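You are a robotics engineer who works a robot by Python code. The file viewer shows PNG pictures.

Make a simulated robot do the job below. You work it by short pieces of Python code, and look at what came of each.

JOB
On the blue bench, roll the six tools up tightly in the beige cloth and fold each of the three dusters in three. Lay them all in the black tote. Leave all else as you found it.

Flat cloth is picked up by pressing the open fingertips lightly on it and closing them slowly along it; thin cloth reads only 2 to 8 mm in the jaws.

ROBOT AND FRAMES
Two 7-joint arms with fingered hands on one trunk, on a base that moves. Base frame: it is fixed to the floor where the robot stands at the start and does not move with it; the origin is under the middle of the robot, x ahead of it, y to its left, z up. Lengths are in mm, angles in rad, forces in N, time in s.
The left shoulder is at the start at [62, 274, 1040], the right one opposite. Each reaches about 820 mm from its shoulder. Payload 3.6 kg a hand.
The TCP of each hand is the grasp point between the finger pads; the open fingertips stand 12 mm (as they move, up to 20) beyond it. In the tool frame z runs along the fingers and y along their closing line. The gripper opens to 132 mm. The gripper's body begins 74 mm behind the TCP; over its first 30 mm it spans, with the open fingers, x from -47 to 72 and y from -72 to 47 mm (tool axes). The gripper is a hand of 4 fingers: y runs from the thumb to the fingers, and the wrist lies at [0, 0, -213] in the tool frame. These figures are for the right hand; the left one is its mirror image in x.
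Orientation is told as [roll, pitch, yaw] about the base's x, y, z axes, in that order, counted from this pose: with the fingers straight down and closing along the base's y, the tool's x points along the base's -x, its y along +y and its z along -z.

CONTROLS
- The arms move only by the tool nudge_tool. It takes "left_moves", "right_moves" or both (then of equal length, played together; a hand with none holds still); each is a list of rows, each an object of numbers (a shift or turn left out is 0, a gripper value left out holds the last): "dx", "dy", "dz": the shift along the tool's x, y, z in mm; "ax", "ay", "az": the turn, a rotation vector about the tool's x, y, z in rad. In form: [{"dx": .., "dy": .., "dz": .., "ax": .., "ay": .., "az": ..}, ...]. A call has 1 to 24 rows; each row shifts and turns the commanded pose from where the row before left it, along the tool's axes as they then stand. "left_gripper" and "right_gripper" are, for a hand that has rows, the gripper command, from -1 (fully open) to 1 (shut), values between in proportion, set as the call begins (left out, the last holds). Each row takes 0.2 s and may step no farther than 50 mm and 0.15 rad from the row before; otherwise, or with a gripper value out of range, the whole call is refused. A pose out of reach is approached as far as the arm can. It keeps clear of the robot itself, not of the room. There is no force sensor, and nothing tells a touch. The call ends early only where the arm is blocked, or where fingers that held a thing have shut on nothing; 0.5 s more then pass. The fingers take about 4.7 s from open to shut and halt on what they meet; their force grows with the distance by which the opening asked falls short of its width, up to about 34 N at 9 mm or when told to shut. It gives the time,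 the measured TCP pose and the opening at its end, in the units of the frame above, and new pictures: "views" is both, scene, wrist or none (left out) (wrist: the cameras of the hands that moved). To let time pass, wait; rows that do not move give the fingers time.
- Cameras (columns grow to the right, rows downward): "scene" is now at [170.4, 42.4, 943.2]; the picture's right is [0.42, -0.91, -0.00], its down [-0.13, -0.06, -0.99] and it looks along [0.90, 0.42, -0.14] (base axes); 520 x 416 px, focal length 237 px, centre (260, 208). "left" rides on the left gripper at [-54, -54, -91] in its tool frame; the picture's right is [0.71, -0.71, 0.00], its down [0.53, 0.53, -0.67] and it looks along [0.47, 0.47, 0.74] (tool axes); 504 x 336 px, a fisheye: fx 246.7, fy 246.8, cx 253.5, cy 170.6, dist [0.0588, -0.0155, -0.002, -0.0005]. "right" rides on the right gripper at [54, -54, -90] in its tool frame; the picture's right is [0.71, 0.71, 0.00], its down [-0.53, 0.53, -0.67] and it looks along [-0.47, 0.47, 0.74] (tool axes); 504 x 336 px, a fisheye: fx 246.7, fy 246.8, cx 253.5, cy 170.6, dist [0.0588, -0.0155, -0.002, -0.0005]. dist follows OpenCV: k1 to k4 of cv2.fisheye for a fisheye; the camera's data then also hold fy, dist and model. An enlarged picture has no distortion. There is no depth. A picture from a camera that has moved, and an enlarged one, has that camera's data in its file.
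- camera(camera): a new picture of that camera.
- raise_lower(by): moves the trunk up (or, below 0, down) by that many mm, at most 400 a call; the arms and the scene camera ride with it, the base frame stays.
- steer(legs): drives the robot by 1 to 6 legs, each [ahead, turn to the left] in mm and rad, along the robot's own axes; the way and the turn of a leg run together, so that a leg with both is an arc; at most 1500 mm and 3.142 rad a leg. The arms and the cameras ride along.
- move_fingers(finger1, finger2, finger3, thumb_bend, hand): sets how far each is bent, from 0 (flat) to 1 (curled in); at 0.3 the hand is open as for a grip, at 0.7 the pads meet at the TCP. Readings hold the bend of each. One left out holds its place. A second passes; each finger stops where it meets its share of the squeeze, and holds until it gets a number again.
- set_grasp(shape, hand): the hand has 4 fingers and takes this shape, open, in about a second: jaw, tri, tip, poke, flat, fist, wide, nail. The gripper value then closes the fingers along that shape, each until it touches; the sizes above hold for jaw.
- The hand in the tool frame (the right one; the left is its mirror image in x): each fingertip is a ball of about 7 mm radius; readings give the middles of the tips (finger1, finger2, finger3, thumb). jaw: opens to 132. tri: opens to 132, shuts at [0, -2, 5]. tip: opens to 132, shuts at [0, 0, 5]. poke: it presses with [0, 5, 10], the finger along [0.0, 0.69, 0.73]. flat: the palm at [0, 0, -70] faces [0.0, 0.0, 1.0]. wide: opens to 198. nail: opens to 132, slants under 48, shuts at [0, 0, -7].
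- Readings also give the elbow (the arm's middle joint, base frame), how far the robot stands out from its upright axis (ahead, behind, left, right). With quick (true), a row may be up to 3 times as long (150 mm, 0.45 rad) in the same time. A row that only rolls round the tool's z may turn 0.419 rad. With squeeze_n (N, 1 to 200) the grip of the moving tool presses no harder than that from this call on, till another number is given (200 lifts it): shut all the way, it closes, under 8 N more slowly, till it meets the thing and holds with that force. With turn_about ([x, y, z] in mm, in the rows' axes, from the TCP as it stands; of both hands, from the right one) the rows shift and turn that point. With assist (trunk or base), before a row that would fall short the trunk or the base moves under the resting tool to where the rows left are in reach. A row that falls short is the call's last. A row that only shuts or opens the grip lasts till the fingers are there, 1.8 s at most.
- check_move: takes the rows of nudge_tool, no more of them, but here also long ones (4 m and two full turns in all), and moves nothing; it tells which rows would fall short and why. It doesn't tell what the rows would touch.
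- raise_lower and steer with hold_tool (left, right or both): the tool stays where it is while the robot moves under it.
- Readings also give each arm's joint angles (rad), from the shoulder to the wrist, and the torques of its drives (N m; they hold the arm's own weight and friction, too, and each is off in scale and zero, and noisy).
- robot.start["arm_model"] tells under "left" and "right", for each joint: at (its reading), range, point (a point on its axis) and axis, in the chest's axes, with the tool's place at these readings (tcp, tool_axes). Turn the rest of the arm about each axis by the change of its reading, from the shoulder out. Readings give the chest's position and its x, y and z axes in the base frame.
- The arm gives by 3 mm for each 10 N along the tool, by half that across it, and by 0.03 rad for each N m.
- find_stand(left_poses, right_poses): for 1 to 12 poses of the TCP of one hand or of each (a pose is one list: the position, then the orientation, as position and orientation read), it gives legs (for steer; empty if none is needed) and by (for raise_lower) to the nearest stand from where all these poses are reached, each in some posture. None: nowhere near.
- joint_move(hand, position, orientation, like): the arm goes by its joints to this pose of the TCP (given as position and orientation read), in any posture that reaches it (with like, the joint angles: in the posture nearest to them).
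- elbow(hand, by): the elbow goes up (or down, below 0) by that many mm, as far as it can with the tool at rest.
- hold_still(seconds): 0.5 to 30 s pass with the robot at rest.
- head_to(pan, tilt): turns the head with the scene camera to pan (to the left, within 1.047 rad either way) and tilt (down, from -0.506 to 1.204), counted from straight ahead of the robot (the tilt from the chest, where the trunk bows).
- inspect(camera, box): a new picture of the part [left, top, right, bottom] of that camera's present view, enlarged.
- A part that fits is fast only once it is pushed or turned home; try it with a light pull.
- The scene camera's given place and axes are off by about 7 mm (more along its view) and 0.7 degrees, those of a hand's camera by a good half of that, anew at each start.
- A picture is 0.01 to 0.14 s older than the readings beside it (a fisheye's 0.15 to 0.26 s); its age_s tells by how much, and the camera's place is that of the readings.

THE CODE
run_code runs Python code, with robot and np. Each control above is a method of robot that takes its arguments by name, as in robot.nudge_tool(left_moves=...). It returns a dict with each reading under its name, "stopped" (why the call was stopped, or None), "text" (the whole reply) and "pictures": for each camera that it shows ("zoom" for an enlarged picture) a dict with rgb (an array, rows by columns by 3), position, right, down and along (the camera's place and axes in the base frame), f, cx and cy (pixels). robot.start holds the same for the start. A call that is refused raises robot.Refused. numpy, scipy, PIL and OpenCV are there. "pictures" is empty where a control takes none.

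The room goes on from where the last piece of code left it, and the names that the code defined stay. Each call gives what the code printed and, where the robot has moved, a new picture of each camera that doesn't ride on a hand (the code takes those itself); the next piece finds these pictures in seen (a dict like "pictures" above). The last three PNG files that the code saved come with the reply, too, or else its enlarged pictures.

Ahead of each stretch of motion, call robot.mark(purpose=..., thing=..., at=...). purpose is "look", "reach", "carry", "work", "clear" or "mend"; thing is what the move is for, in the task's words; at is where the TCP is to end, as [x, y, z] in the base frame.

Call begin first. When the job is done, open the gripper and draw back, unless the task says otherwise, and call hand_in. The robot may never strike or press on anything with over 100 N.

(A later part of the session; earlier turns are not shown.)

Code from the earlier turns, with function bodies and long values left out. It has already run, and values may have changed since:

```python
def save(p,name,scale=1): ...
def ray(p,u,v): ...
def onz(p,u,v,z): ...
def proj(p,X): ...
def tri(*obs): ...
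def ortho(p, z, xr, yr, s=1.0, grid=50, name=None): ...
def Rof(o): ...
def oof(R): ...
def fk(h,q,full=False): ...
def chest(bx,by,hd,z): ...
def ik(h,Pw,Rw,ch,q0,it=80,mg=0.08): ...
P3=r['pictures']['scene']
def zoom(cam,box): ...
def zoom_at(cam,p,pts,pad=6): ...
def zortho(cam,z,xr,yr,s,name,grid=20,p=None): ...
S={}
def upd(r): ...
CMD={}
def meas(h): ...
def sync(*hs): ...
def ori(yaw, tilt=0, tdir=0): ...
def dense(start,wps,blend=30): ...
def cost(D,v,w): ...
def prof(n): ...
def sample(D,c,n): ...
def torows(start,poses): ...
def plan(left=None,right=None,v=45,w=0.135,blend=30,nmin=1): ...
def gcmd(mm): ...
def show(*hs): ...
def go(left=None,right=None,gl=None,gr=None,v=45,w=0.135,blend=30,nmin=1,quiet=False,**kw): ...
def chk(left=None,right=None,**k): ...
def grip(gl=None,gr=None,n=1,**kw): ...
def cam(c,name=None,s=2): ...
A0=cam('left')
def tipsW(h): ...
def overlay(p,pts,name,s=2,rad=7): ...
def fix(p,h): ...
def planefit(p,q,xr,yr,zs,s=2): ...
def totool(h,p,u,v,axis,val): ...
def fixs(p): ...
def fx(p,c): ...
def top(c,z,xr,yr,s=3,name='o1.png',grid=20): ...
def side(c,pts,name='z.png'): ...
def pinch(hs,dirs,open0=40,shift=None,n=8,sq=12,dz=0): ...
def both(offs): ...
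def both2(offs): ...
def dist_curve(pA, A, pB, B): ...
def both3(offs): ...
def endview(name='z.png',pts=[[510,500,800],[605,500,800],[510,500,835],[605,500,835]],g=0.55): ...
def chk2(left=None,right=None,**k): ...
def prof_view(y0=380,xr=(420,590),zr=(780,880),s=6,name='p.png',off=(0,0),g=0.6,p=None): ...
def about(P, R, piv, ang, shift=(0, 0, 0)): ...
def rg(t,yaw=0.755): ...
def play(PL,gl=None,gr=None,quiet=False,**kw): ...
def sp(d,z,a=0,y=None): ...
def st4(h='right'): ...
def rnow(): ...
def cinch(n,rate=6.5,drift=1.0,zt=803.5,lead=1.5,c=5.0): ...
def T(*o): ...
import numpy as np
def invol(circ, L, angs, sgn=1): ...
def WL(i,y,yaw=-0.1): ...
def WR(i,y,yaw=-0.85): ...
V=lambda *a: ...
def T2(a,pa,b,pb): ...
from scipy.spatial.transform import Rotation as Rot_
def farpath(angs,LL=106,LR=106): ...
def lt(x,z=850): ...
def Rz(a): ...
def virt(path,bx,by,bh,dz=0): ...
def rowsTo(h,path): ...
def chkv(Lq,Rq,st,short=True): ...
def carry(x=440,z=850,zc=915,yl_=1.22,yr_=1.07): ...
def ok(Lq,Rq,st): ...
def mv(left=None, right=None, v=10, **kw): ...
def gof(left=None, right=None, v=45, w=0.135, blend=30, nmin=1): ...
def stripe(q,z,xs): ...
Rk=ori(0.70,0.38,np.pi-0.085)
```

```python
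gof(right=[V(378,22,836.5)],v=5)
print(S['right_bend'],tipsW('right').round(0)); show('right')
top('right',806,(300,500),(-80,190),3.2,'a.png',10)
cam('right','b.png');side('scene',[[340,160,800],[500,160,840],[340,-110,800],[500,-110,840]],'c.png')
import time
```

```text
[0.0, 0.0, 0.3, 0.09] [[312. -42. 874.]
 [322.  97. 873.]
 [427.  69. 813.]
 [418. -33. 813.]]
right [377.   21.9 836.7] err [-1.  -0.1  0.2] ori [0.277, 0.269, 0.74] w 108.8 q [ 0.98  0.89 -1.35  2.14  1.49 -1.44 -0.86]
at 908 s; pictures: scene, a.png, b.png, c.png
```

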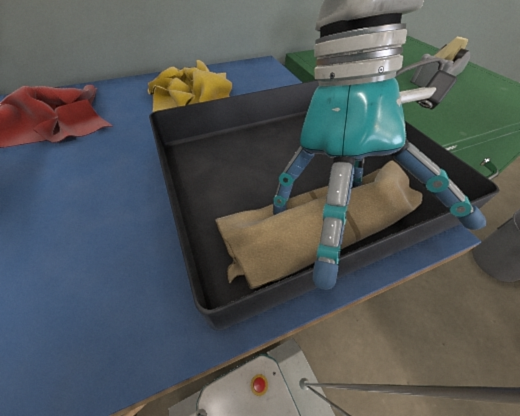

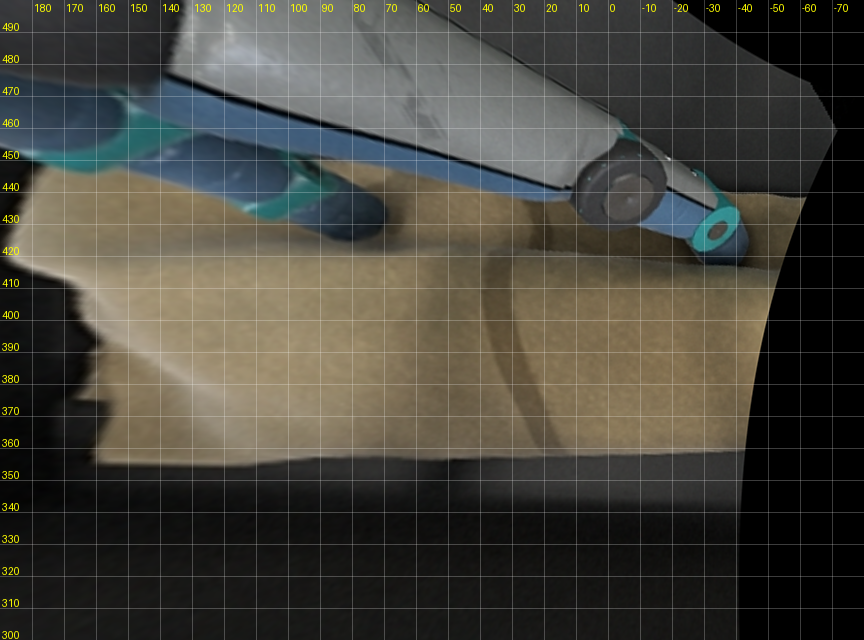

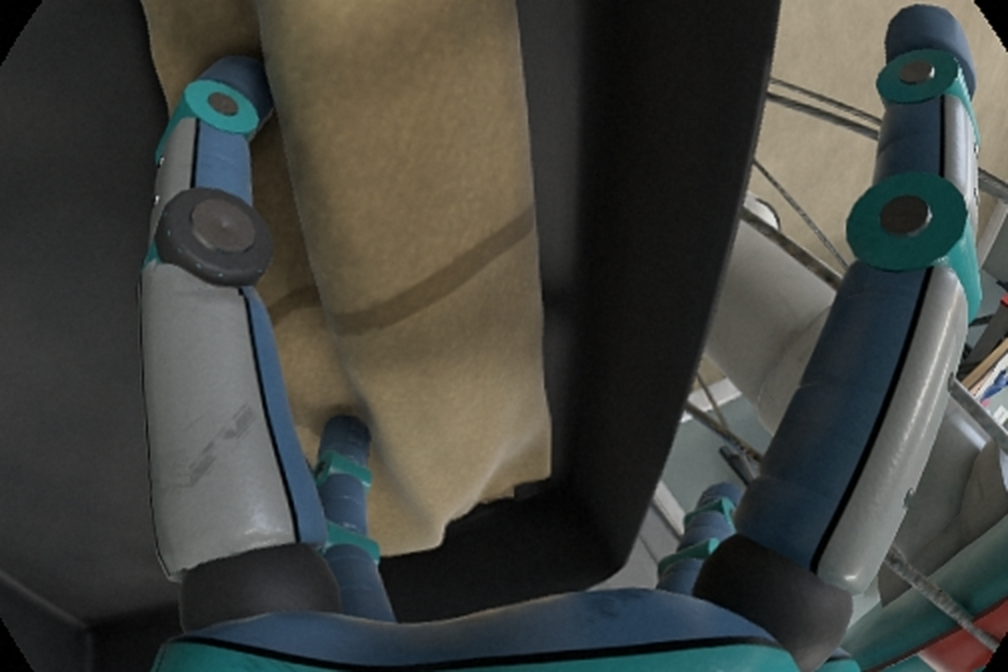

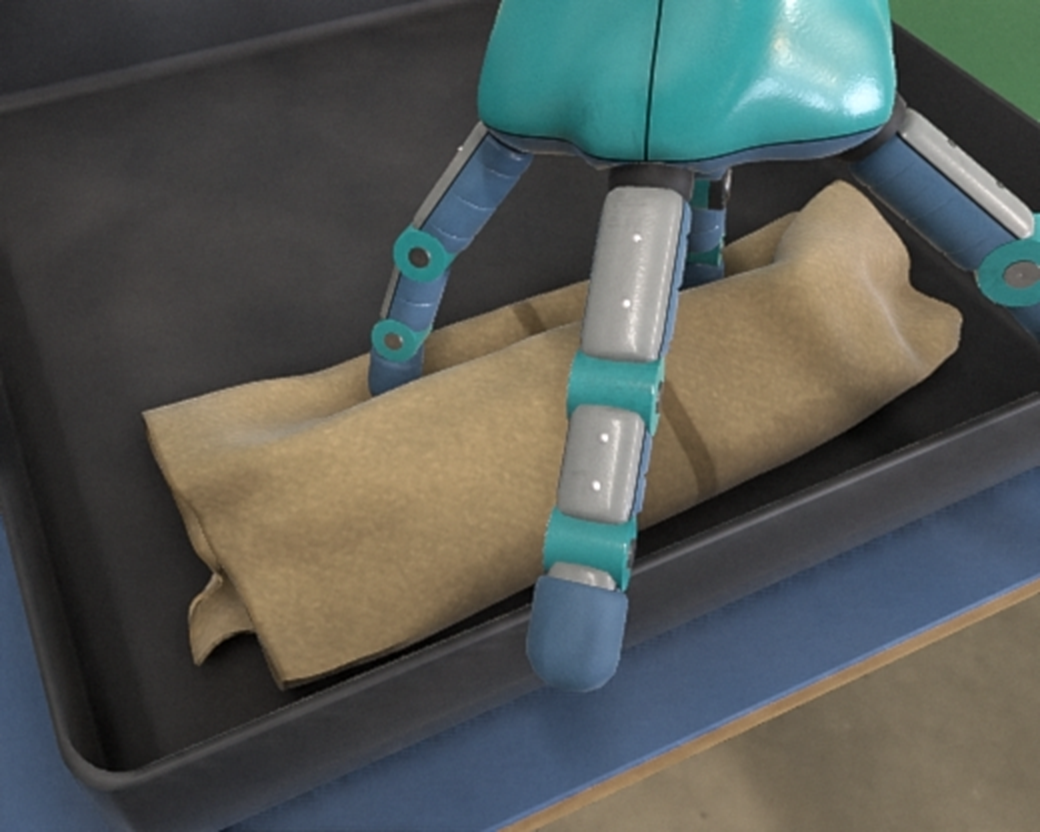

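```python
zs=side('scene',[[345,165,800],[440,165,830],[345,120,800],[440,120,830]],'a.png')
pts=[[x,y,820] for x in (350,450) for y in (-20,60)]
zs2=side('scene',pts,'b.png'); zr=side('right',pts,'c.png')
xs=np.arange(360,450,6.0)
for z in range(808,852,4):
    a,qa=stripe(zs2,z,xs-6); b,qb=stripe(zr,z-4,xs)
    print(z,np.where((qa>10)&(qb>10),b-a,np.nan).round(0))
print(xs)
```

```text
808 [ -8.   2.   6.  28. -11.  34.  40.   8.  12.  17.  24.  18.  24.  13.
  nan]
812 [-13.  -2.   2. -22.  26.  30.   0.   4.  48.  58.  21.  16.   3.  38.
  nan]
816 [ nan  -8.  13. -26.  20. -11.  -5.  nan  46.  54.  18.  12.  -2.  36.
  nan]
820 [ nan -12.   8.  13.  14.  20. -10.  -4.  42.   9.  14.  -9.  32.  54.
  nan]
824 [ nan -17. -40.   4.  10. -18. -14.  30.  40.   6.  43.  28.  29.  nan
  nan]
828 [ nan  -6. -44.  -2.   4. -24. -18.  28.  -5.  46.  -4.  22.  10.  nan
  nan]
832 [ nan  nan -48.  -6.   0. -28. -21.  24.  -3.  -0. -24. -23.  nan  nan
  nan]
836 [ nan  nan -14. -11. -36. -32.  12.  20.  -8.  -4. -28.  32.  nan  nan
  nan]
840 [ nan  nan -20. -15. -41.  32.   8. -21. -12. -24. -33.  nan  nan  nan
  nan]
844 [ nan  nan  nan -19. -47.  -5.   4. -24. -15. -30. -16.  nan  nan  nan
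  nan]
848 [ nan  nan  nan -25. -51.  -9.  -0. -27. -34. -34.  nan  nan  nan  nan
  nan]
[360. 366. 372. 378. 384. 390. 396. 402. 408. 414. 420. 426. 432. 438.
 444.]
at 908 s; pictures: a.png, b.png, c.png
```

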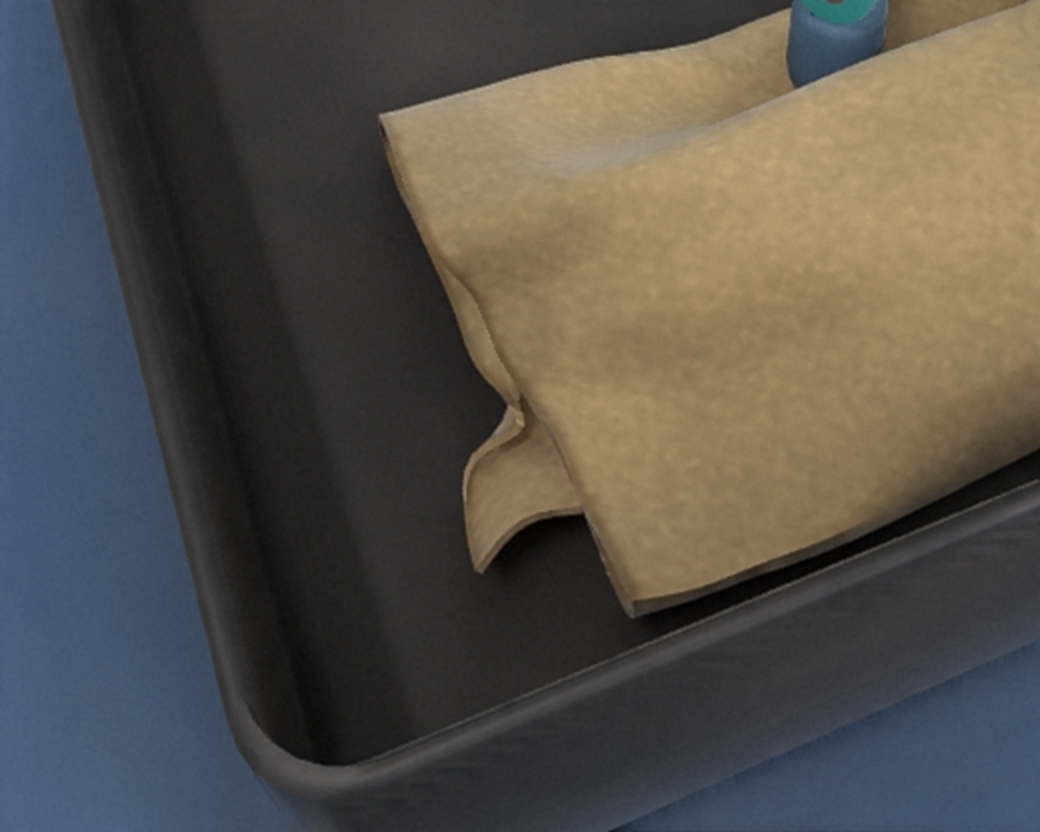

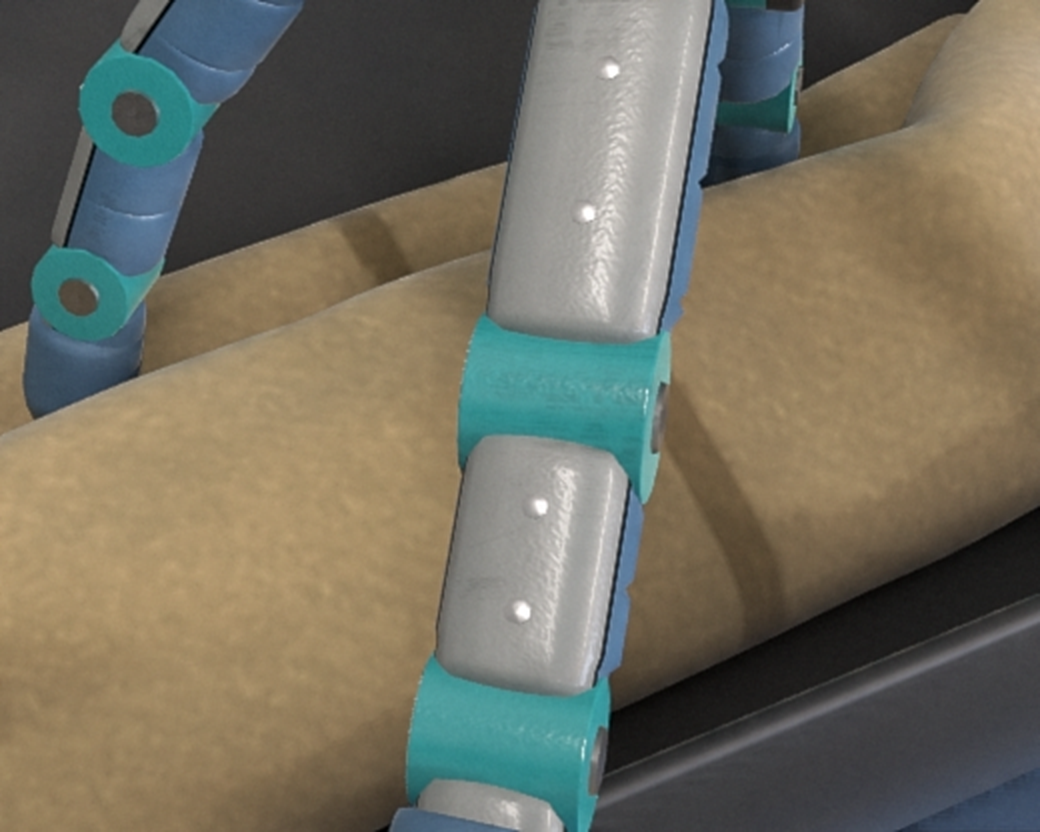

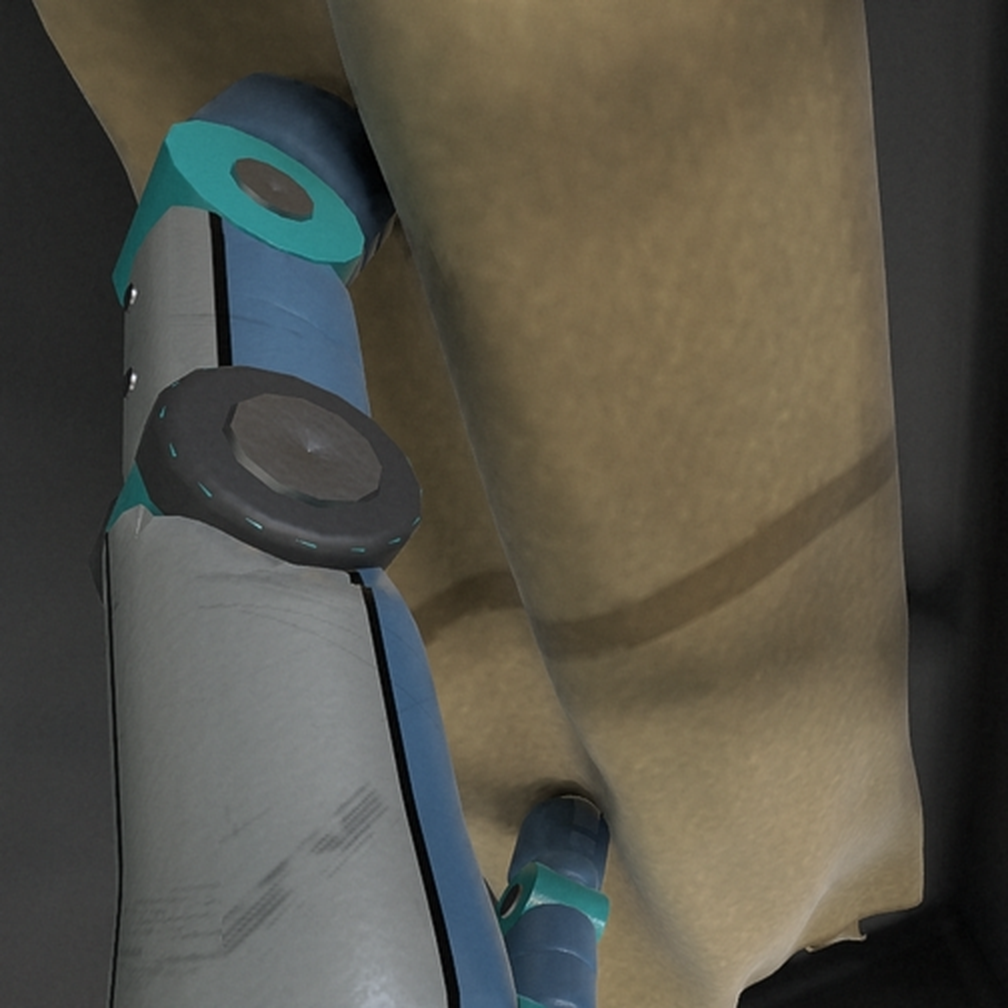

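```python
print(chk2(right=[V(380,22,878),V(325,22,878),V(325,22,850),V(430,22,860)]))
robot.mark(purpose='mend',thing='tool roll',at=[330,22,882])
gof(right=[V(384,22,850),V(378,22,882),V(335,22,884)],v=16,blend=12)
print(S['right_bend'],tipsW('right').round(0)); show('right')
top('right',820,(300,500),(-120,190),3,'a.png',10)
top('scene',822,(300,500),(-120,190),3,'b.png',10)
side('scene',[[340,160,800],[500,160,840],[340,-110,800],[500,-110,840]],'c.png')
```

```text
every row is in reach
[0.0, 0.0, 0.3, 0.1] [[269. -42. 921.]
 [279.  97. 920.]
 [385.  69. 861.]
 [375. -33. 860.]]
right [334.1  21.8 884. ] err [-0.9 -0.2  0. ] ori [0.272, 0.267, 0.736] w 108.8 q [ 1.02  0.94 -1.31  2.37  1.54 -1.47 -0.68]
at 910 s; pictures: scene, a.png, b.png, c.png
```

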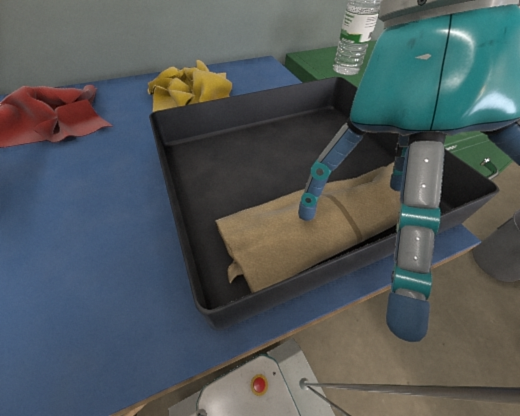

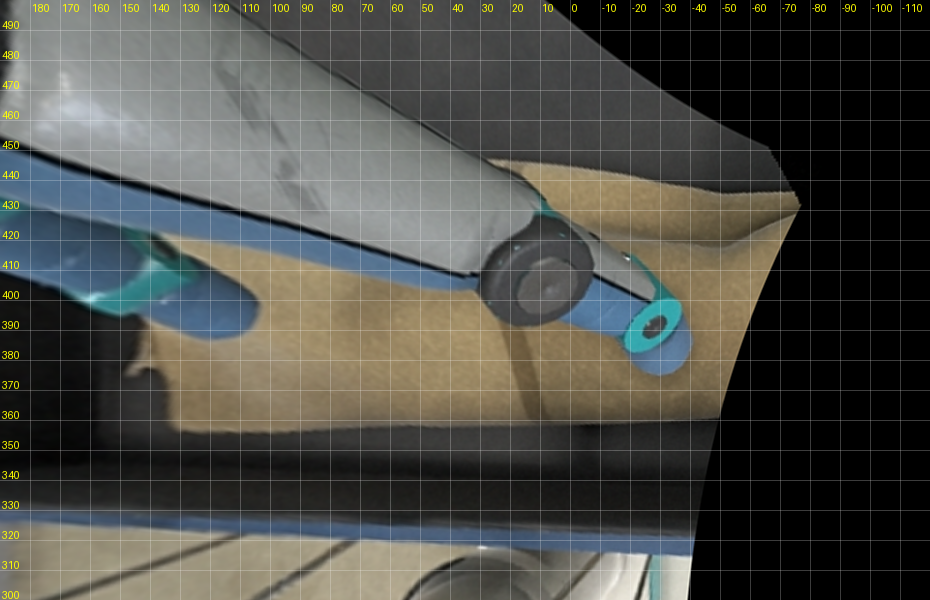

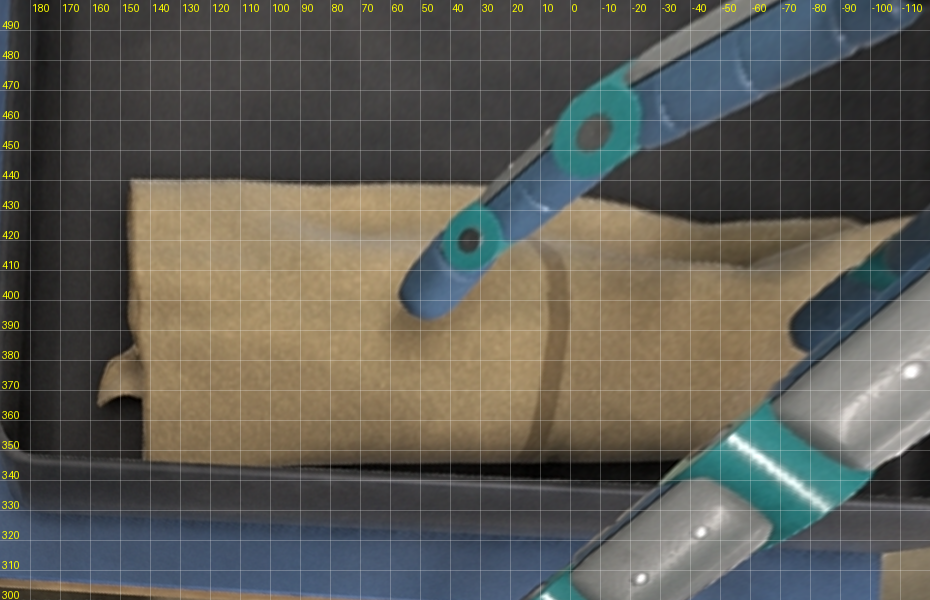

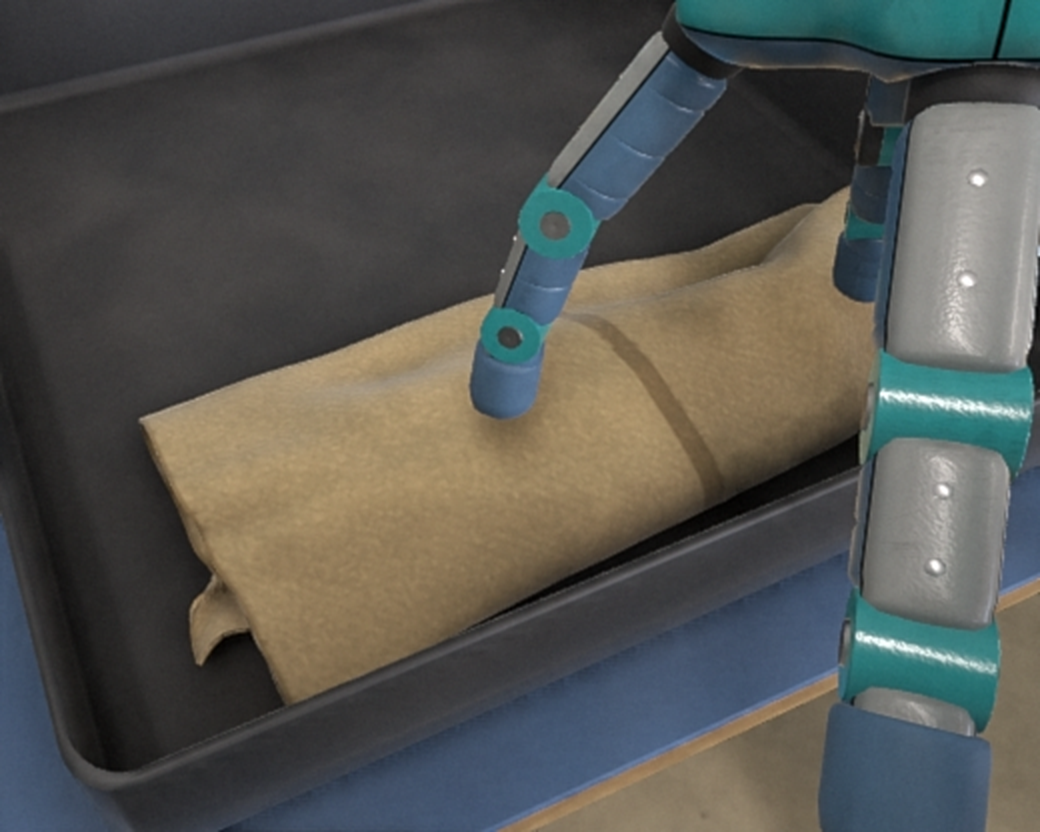

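```python
Rk=ori(0.775,0.38,np.pi-0.01)
robot.mark(purpose='reach',thing='tool roll',at=[329,22,856])
gof(right=[(V(329,22,860),Rk)],v=12)
def st():
    P,R=meas('right'); print('cmd',CMD['right'][0].round(1),'err',(P-CMD['right'][0]).round(1),'rot',Rot_.from_matrix(R@CMD['right'][1].T).as_rotvec().round(3),S['right_bend'],tipsW('right')[2:].round(0).tolist())
st()
for z in (856,852):
    mv(right=V(329,22,z)); st()
    if meas('right')[0][2]-z>1.0: break
cam('right','b.png');side('scene',[[340,160,800],[500,160,840],[340,-110,800],[500,-110,840]],'c.png')
```

```text
cmd [329.  22. 860.] err [-0.8  0.  -0.4] rot [-0.002  0.003 -0.   ] [0.0, 0.0, 0.3, 0.1] [[375.0, 73.0, 836.0], [373.0, -30.0, 836.0]]
cmd [329.  22. 856.] err [-1.3  0.5  0.1] rot [-0.003  0.004 -0.   ] [0.0, 0.0, 0.3, 0.1] [[375.0, 73.0, 833.0], [373.0, -30.0, 832.0]]
cmd [329.  22. 852.] err [-0.8 -0.1 -0.3] rot [-0.003  0.004 -0.   ] [0.0, 0.0, 0.3, 0.1] [[375.0, 73.0, 828.0], [373.0, -30.0, 828.0]]
at 912 s; pictures: scene, b.png, c.png
```

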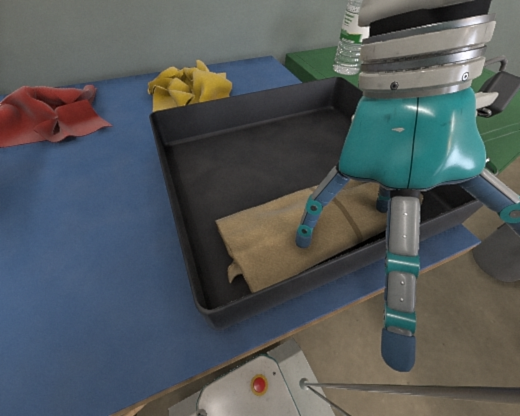

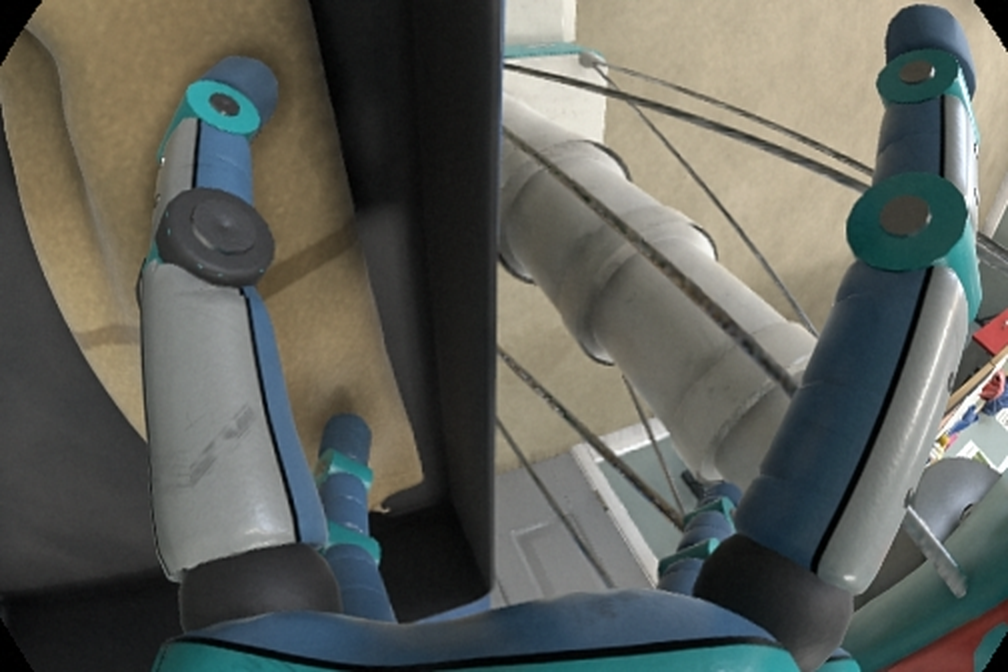

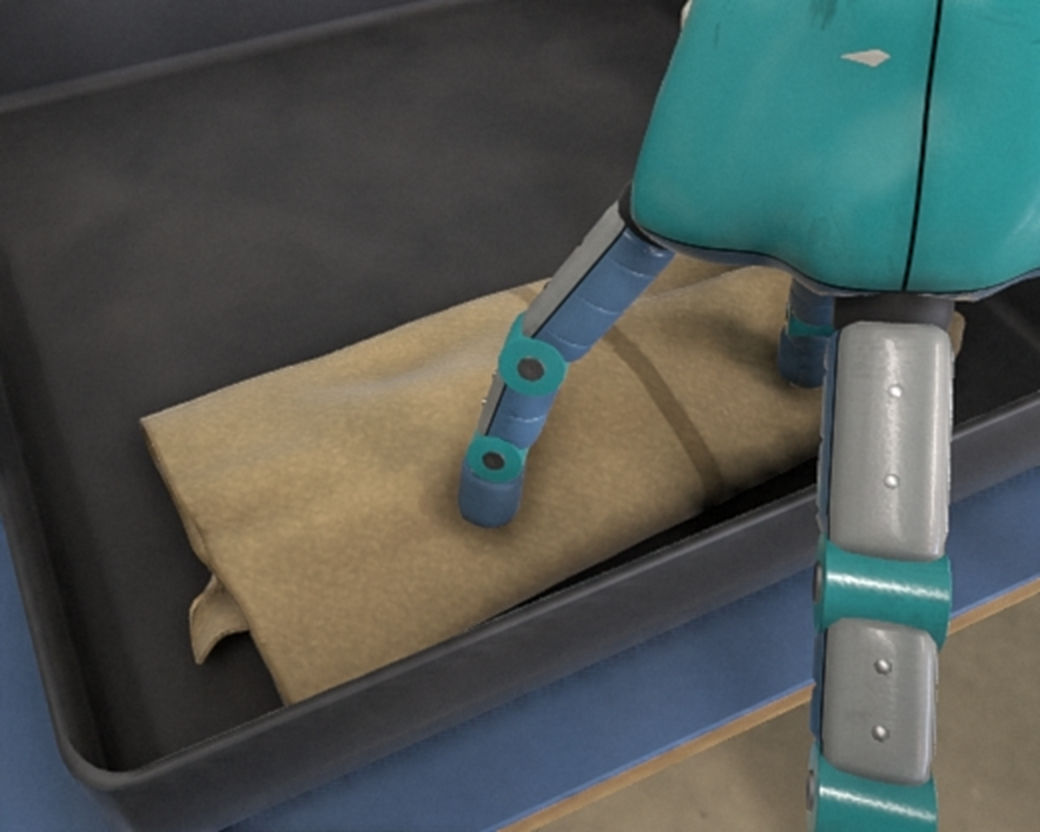

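```python
for z in (848,845,842):
    mv(right=V(329,22,z)); st()
    if meas('right')[0][2]-z>0.7: break
cam('right','b.png');side('scene',[[340,160,800],[500,160,840],[340,-110,800],[500,-110,840]],'c.png')
```

```text
cmd [329.  22. 848.] err [-1.4  0.4  0.5] rot [-0.001  0.002 -0.   ] [0.0, 0.0, 0.3, 0.1] [[374.0, 73.0, 826.0], [373.0, -30.0, 824.0]]
cmd [329.  22. 845.] err [-1.   0.4  0.8] rot [-0.001 -0.     0.   ] [0.0, 0.0, 0.27, 0.09] [[377.0, 75.0, 823.0], [373.0, -30.0, 822.0]]
at 915 s; pictures: scene, b.png, c.png
```

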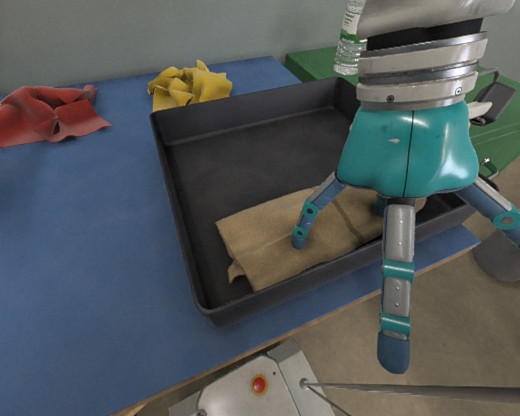

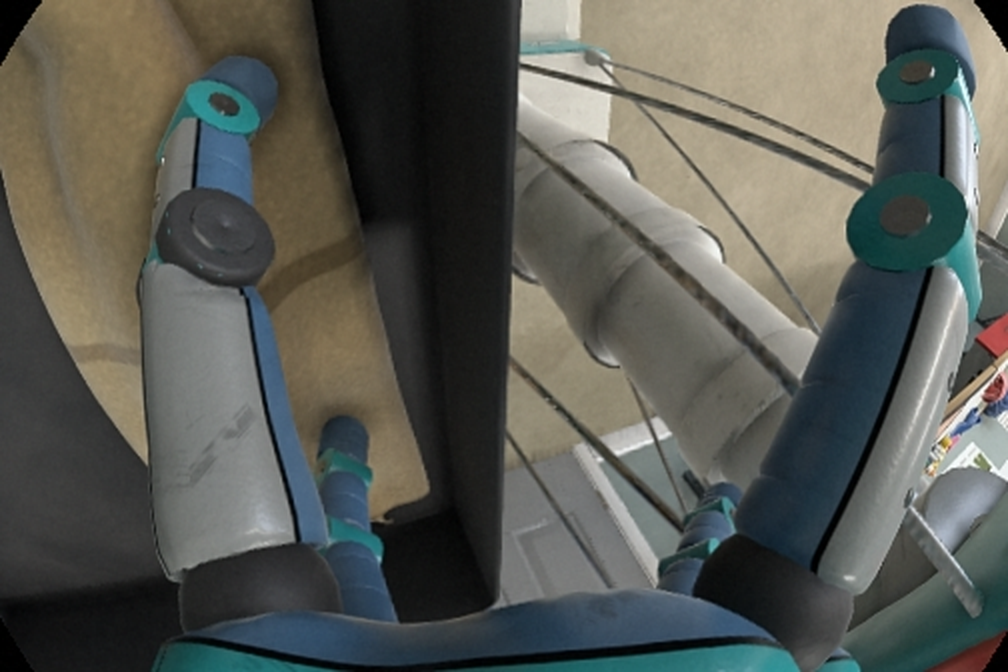

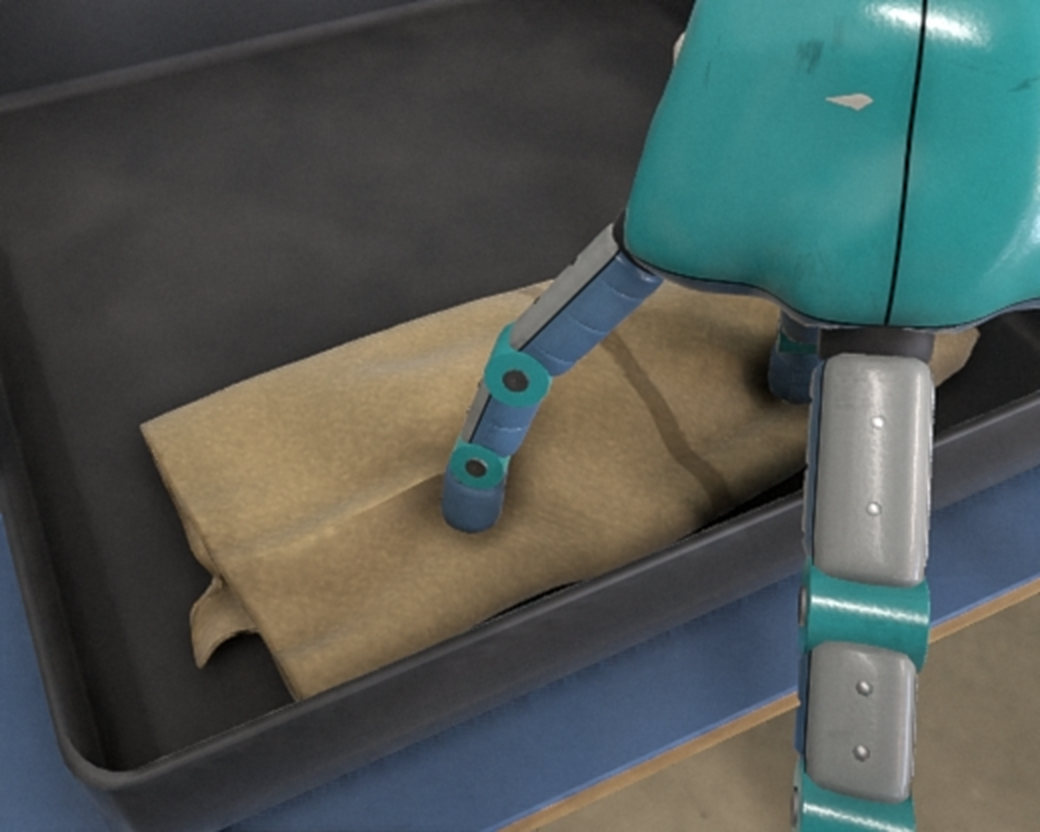

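```python
robot.mark(purpose='work',thing='tool roll',at=[354,22,857])
gof(right=[V(341,22,851),V(354,22,857)],v=6,blend=5); st()
top('right',815,(300,520),(-120,190),3,'a.png',10)
cam('right','b.png');side('scene',[[340,160,800],[500,160,840],[340,-110,800],[500,-110,840]],'c.png')
```

```text
cmd [354.  22. 857.] err [-1.2 -0.4 -0.6] rot [-0.002  0.003 -0.002] [0.0, 0.0, 0.31, 0.1] [[399.0, 72.0, 833.0], [398.0, -30.0, 832.0]]
at 917 s; pictures: scene, a.png, b.png, c.png
```

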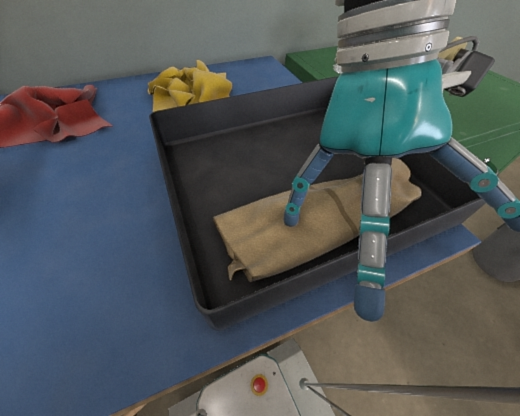

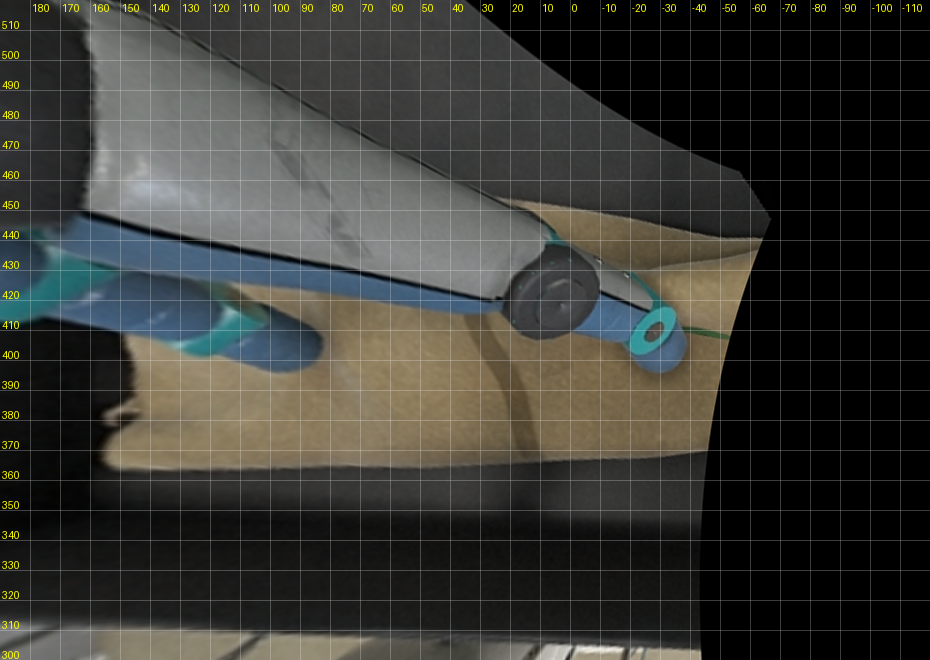

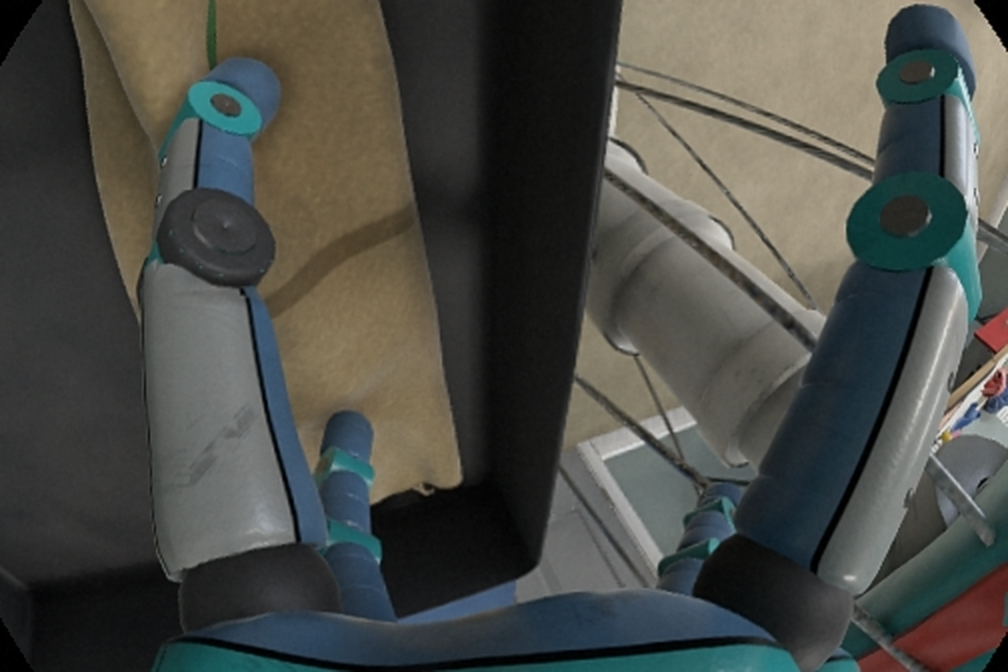

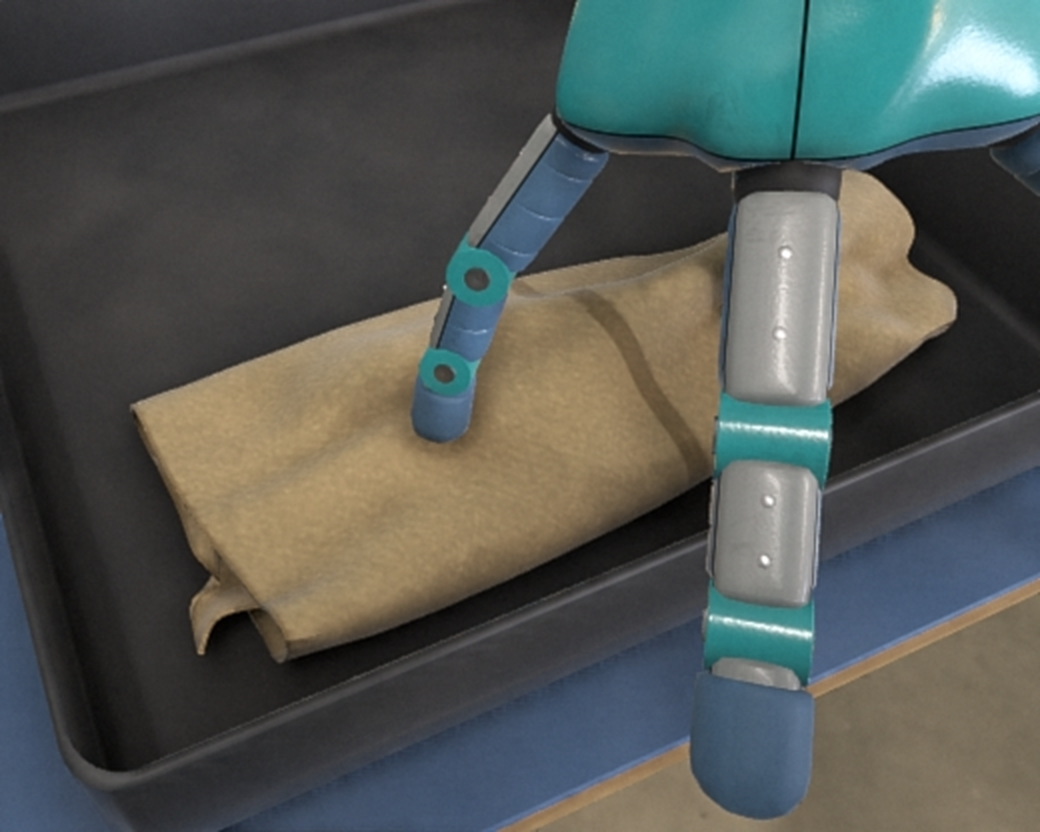

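```python
import os,glob
fs=sorted(glob.glob('*.png'),key=os.path.getmtime)
print([(f,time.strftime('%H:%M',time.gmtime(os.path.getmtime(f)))) for f in fs])
g=globals()
pics=[(k,v.get('position'),v['rgb'].shape) for k,v in g.items() if isinstance(v,dict) and 'rgb' in v]
for p_ in pics: print(p_)
print({k:(round(v,1) if isinstance(v,float) else v) for k,v in g.items() if isinstance(v,(int,float)) and not k.startswith('_')})
```

```text
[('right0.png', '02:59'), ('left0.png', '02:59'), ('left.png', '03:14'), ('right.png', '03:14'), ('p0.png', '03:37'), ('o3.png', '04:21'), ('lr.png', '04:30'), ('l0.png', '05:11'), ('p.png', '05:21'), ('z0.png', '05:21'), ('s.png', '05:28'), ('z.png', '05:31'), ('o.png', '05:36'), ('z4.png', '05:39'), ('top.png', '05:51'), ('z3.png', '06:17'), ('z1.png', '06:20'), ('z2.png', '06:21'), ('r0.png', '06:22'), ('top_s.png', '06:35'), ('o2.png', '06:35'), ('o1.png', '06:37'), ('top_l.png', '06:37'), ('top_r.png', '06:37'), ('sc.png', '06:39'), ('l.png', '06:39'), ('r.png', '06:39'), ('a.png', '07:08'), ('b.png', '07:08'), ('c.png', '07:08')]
('p', array([ 283.8,  210.9, 1046.4]), (416, 520, 3))
('P1', array([ 160.9,   26.4, 1240.4]), (416, 520, 3))
('P3', array([ 285.1,  293. , 1227.5]), (416, 520, 3))
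('A0', array([ 526.6,  584.5, 1277.6]), (336, 504, 3))
('A1', array([591. , 519.1, 971.6]), (336, 504, 3))
('zl', array([ 484.725,  168.898, 1017.62 ]), (504, 504, 3))
('P4', array([ 285.8,  293.1, 1046.9]), (416, 520, 3))
('ZA', array([591. , 519.1, 971.6]), (504, 504, 3))
('A2', array([590.7, 516.1, 933.6]), (336, 504, 3))
('ZB', array([590.7, 516.1, 933.6]), (504, 504, 3))
('A3', array([590.9, 514.9, 905. ]), (336, 504, 3))
('A4', array([591.2, 516.8, 942. ]), (336, 504, 3))
('zr', array([407.406, -53.637, 921.494]), (504, 504, 3))
('B1', array([546.5, 308.6, 908.9]), (336, 504, 3))
('pr', array([ 437.647, -150.785, 1017.039]), (336, 504, 3))
('ps', array([ 285.8,  293. , 1070.7]), (416, 520, 3))
('zs', array([ 276.6,  167.9, 1043.7]), (416, 520, 3))
('pl', array([ 484.725,  168.898, 1017.62 ]), (336, 504, 3))
('qs', array([ 285.5,  293.2, 1134.1]), (416, 520, 3))
('qr', array([403.887, 203.464, 925.038]), (504, 504, 3))
('ql', array([495.544, 492.857, 930.149]), (504, 504, 3))
('q', array([401.814, 233.534, 978.537]), (504, 504, 3))
('qe', array([566.965, 748.534, 894.997]), (504, 504, 3))
('q2', array([589.756, 420.943, 949.54 ]), (504, 504, 3))
('q3', array([ 285.6,  293.2, 1068.2]), (416, 520, 3))
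('ps2', array([ 285.1,  293. , 1133.5]), (416, 520, 3))
('zlf', array([622.647, 460.411, 952.949]), (504, 504, 3))
('zrf', array([526.98 , 207.763, 978.049]), (504, 504, 3))
('prf', array([503.706, 249.455, 951.354]), (336, 504, 3))
('pr2', array([555.645, 272.592, 918.323]), (336, 504, 3))
('plf', array([ 559.351,  424.408, 1017.543]), (336, 504, 3))
('z1', array([ 285.6,  293.1, 1068.8]), (416, 520, 3))
('z2', array([274.303, 262.514, 939.847]), (504, 504, 3))
('z3', array([438.563, 468.952, 915.645]), (504, 504, 3))
('z2f', array([511.16 , 242.944, 940.422]), (504, 504, 3))
('z3f', array([438.563, 468.952, 915.645]), (504, 504, 3))
('z4', array([ 285.8,  293. , 1068.5]), (416, 520, 3))
('zs2', array([ 276.6,  167.9, 1043.7]), (416, 520, 3))
{'n': 8, 'L': 74, 'z': 845, 'off': 10, 'ax': 1.5, 'HZ': -3, 'yl': -0.4, 'yr': 0.3, 'hz': -6, 'yaw': -1.6, 'x': 560, 't': 0.4, 'bx': 130.9, 'by': 278.2, 'hd': 0.2, 'ya': -0.0, 'r1': 37.0, 'i': 3, 'y': 464, 'dy': -346, 'yw': 0.8}
at 917 s; pictures: none, as the robot has not moved
```

```python
ortho(A0,801,(300,800),(150,750),1.6,grid=50,name='a.png')
ortho(P3,801,(300,950),(-50,750),1.3,grid=50,name='b.png')
```

```text
at 917 s; pictures: a.png, b.png
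```

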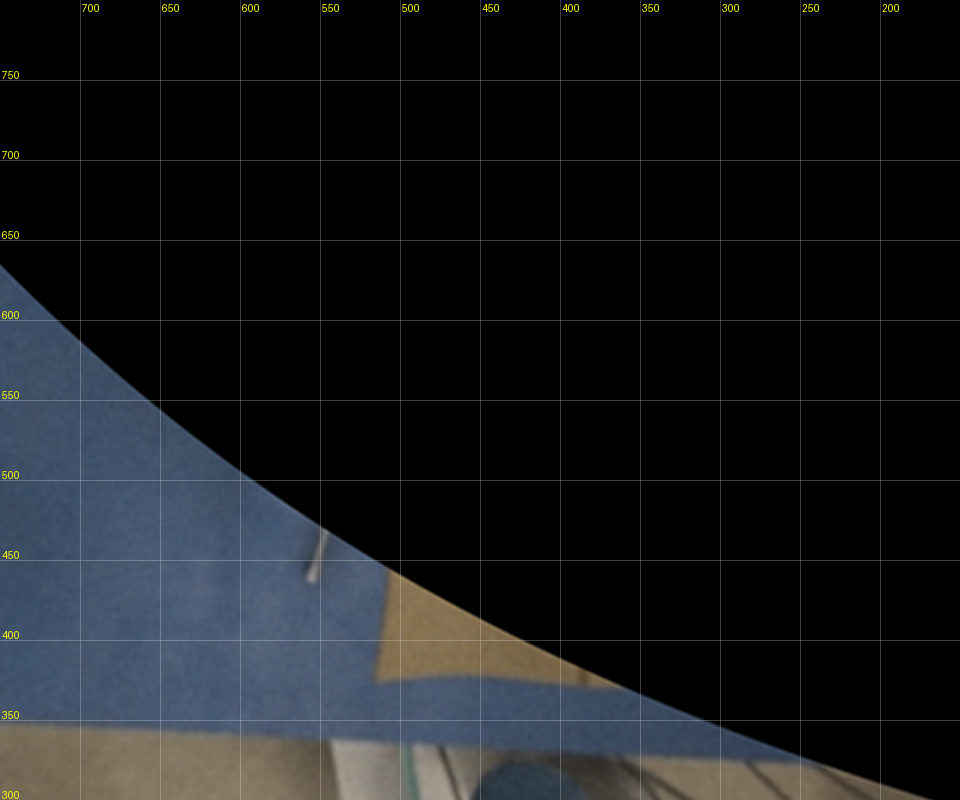

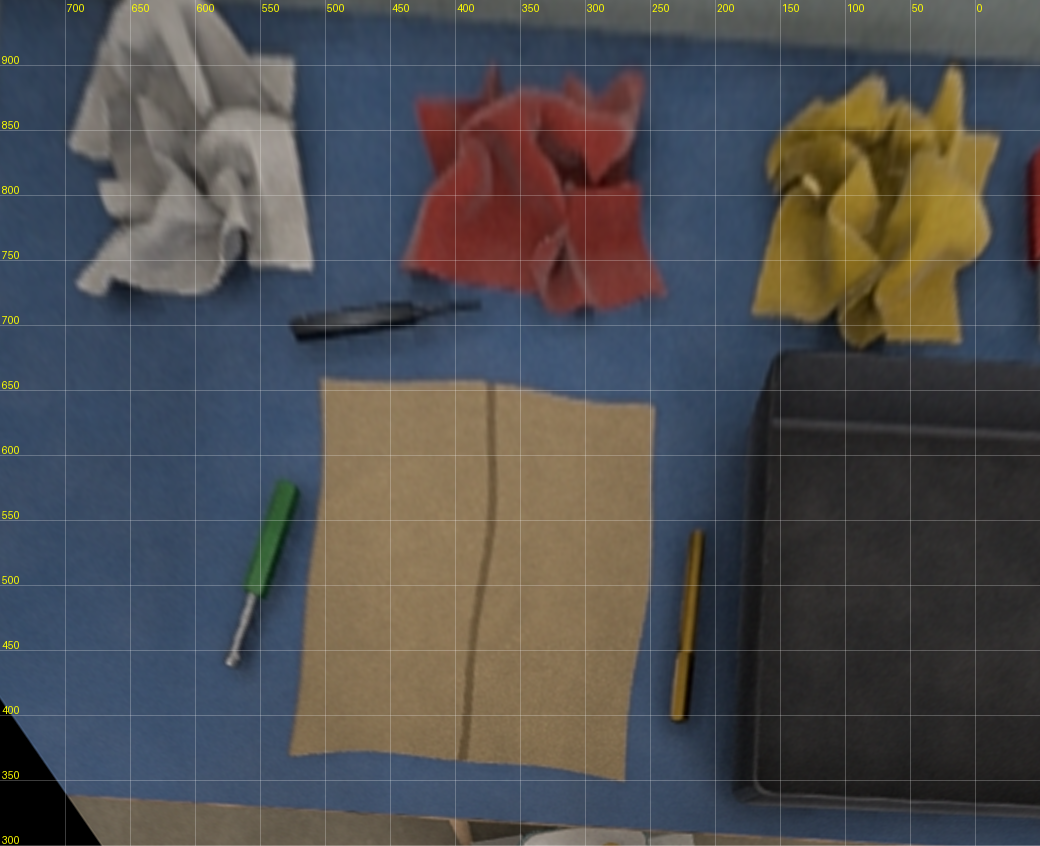

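View top.png

```text
The path top.png is not an absolute path, it should start with `/`. Maybe you meant /top.png?
```

```python
Rk=ori(0.73,0.38,np.pi-0.055)
robot.mark(purpose='mend',thing='tool roll',at=[372,20,839])
gof(right=[V(358,22,872),(V(400,18,866),Rk),V(399,18,839)],v=14,blend=10); st()
gof(right=[V(372,20,839)],v=6); st()
top('right',808,(320,500),(-120,190),3,'a.png',10)
cam('right','b.png');side('scene',[[340,160,800],[500,160,840],[340,-110,800],[500,-110,840]],'c.png')
```

```text
cmd [399.  18. 839.] err [-0.9 -0.5 -0.4] rot [-0.003  0.005 -0.001] [0.0, 0.0, 0.3, 0.1] [[447.0, 66.0, 814.0], [441.0, -37.0, 815.0]]
cmd [372.  20. 839.] err [-1.1 -0.3  0.3] rot [-0.002  0.003 -0.001] [0.0, 0.0, 0.29, 0.1] [[421.0, 69.0, 815.0], [414.0, -34.0, 815.0]]
at 921 s; pictures: scene, a.png, b.png, c.png
```

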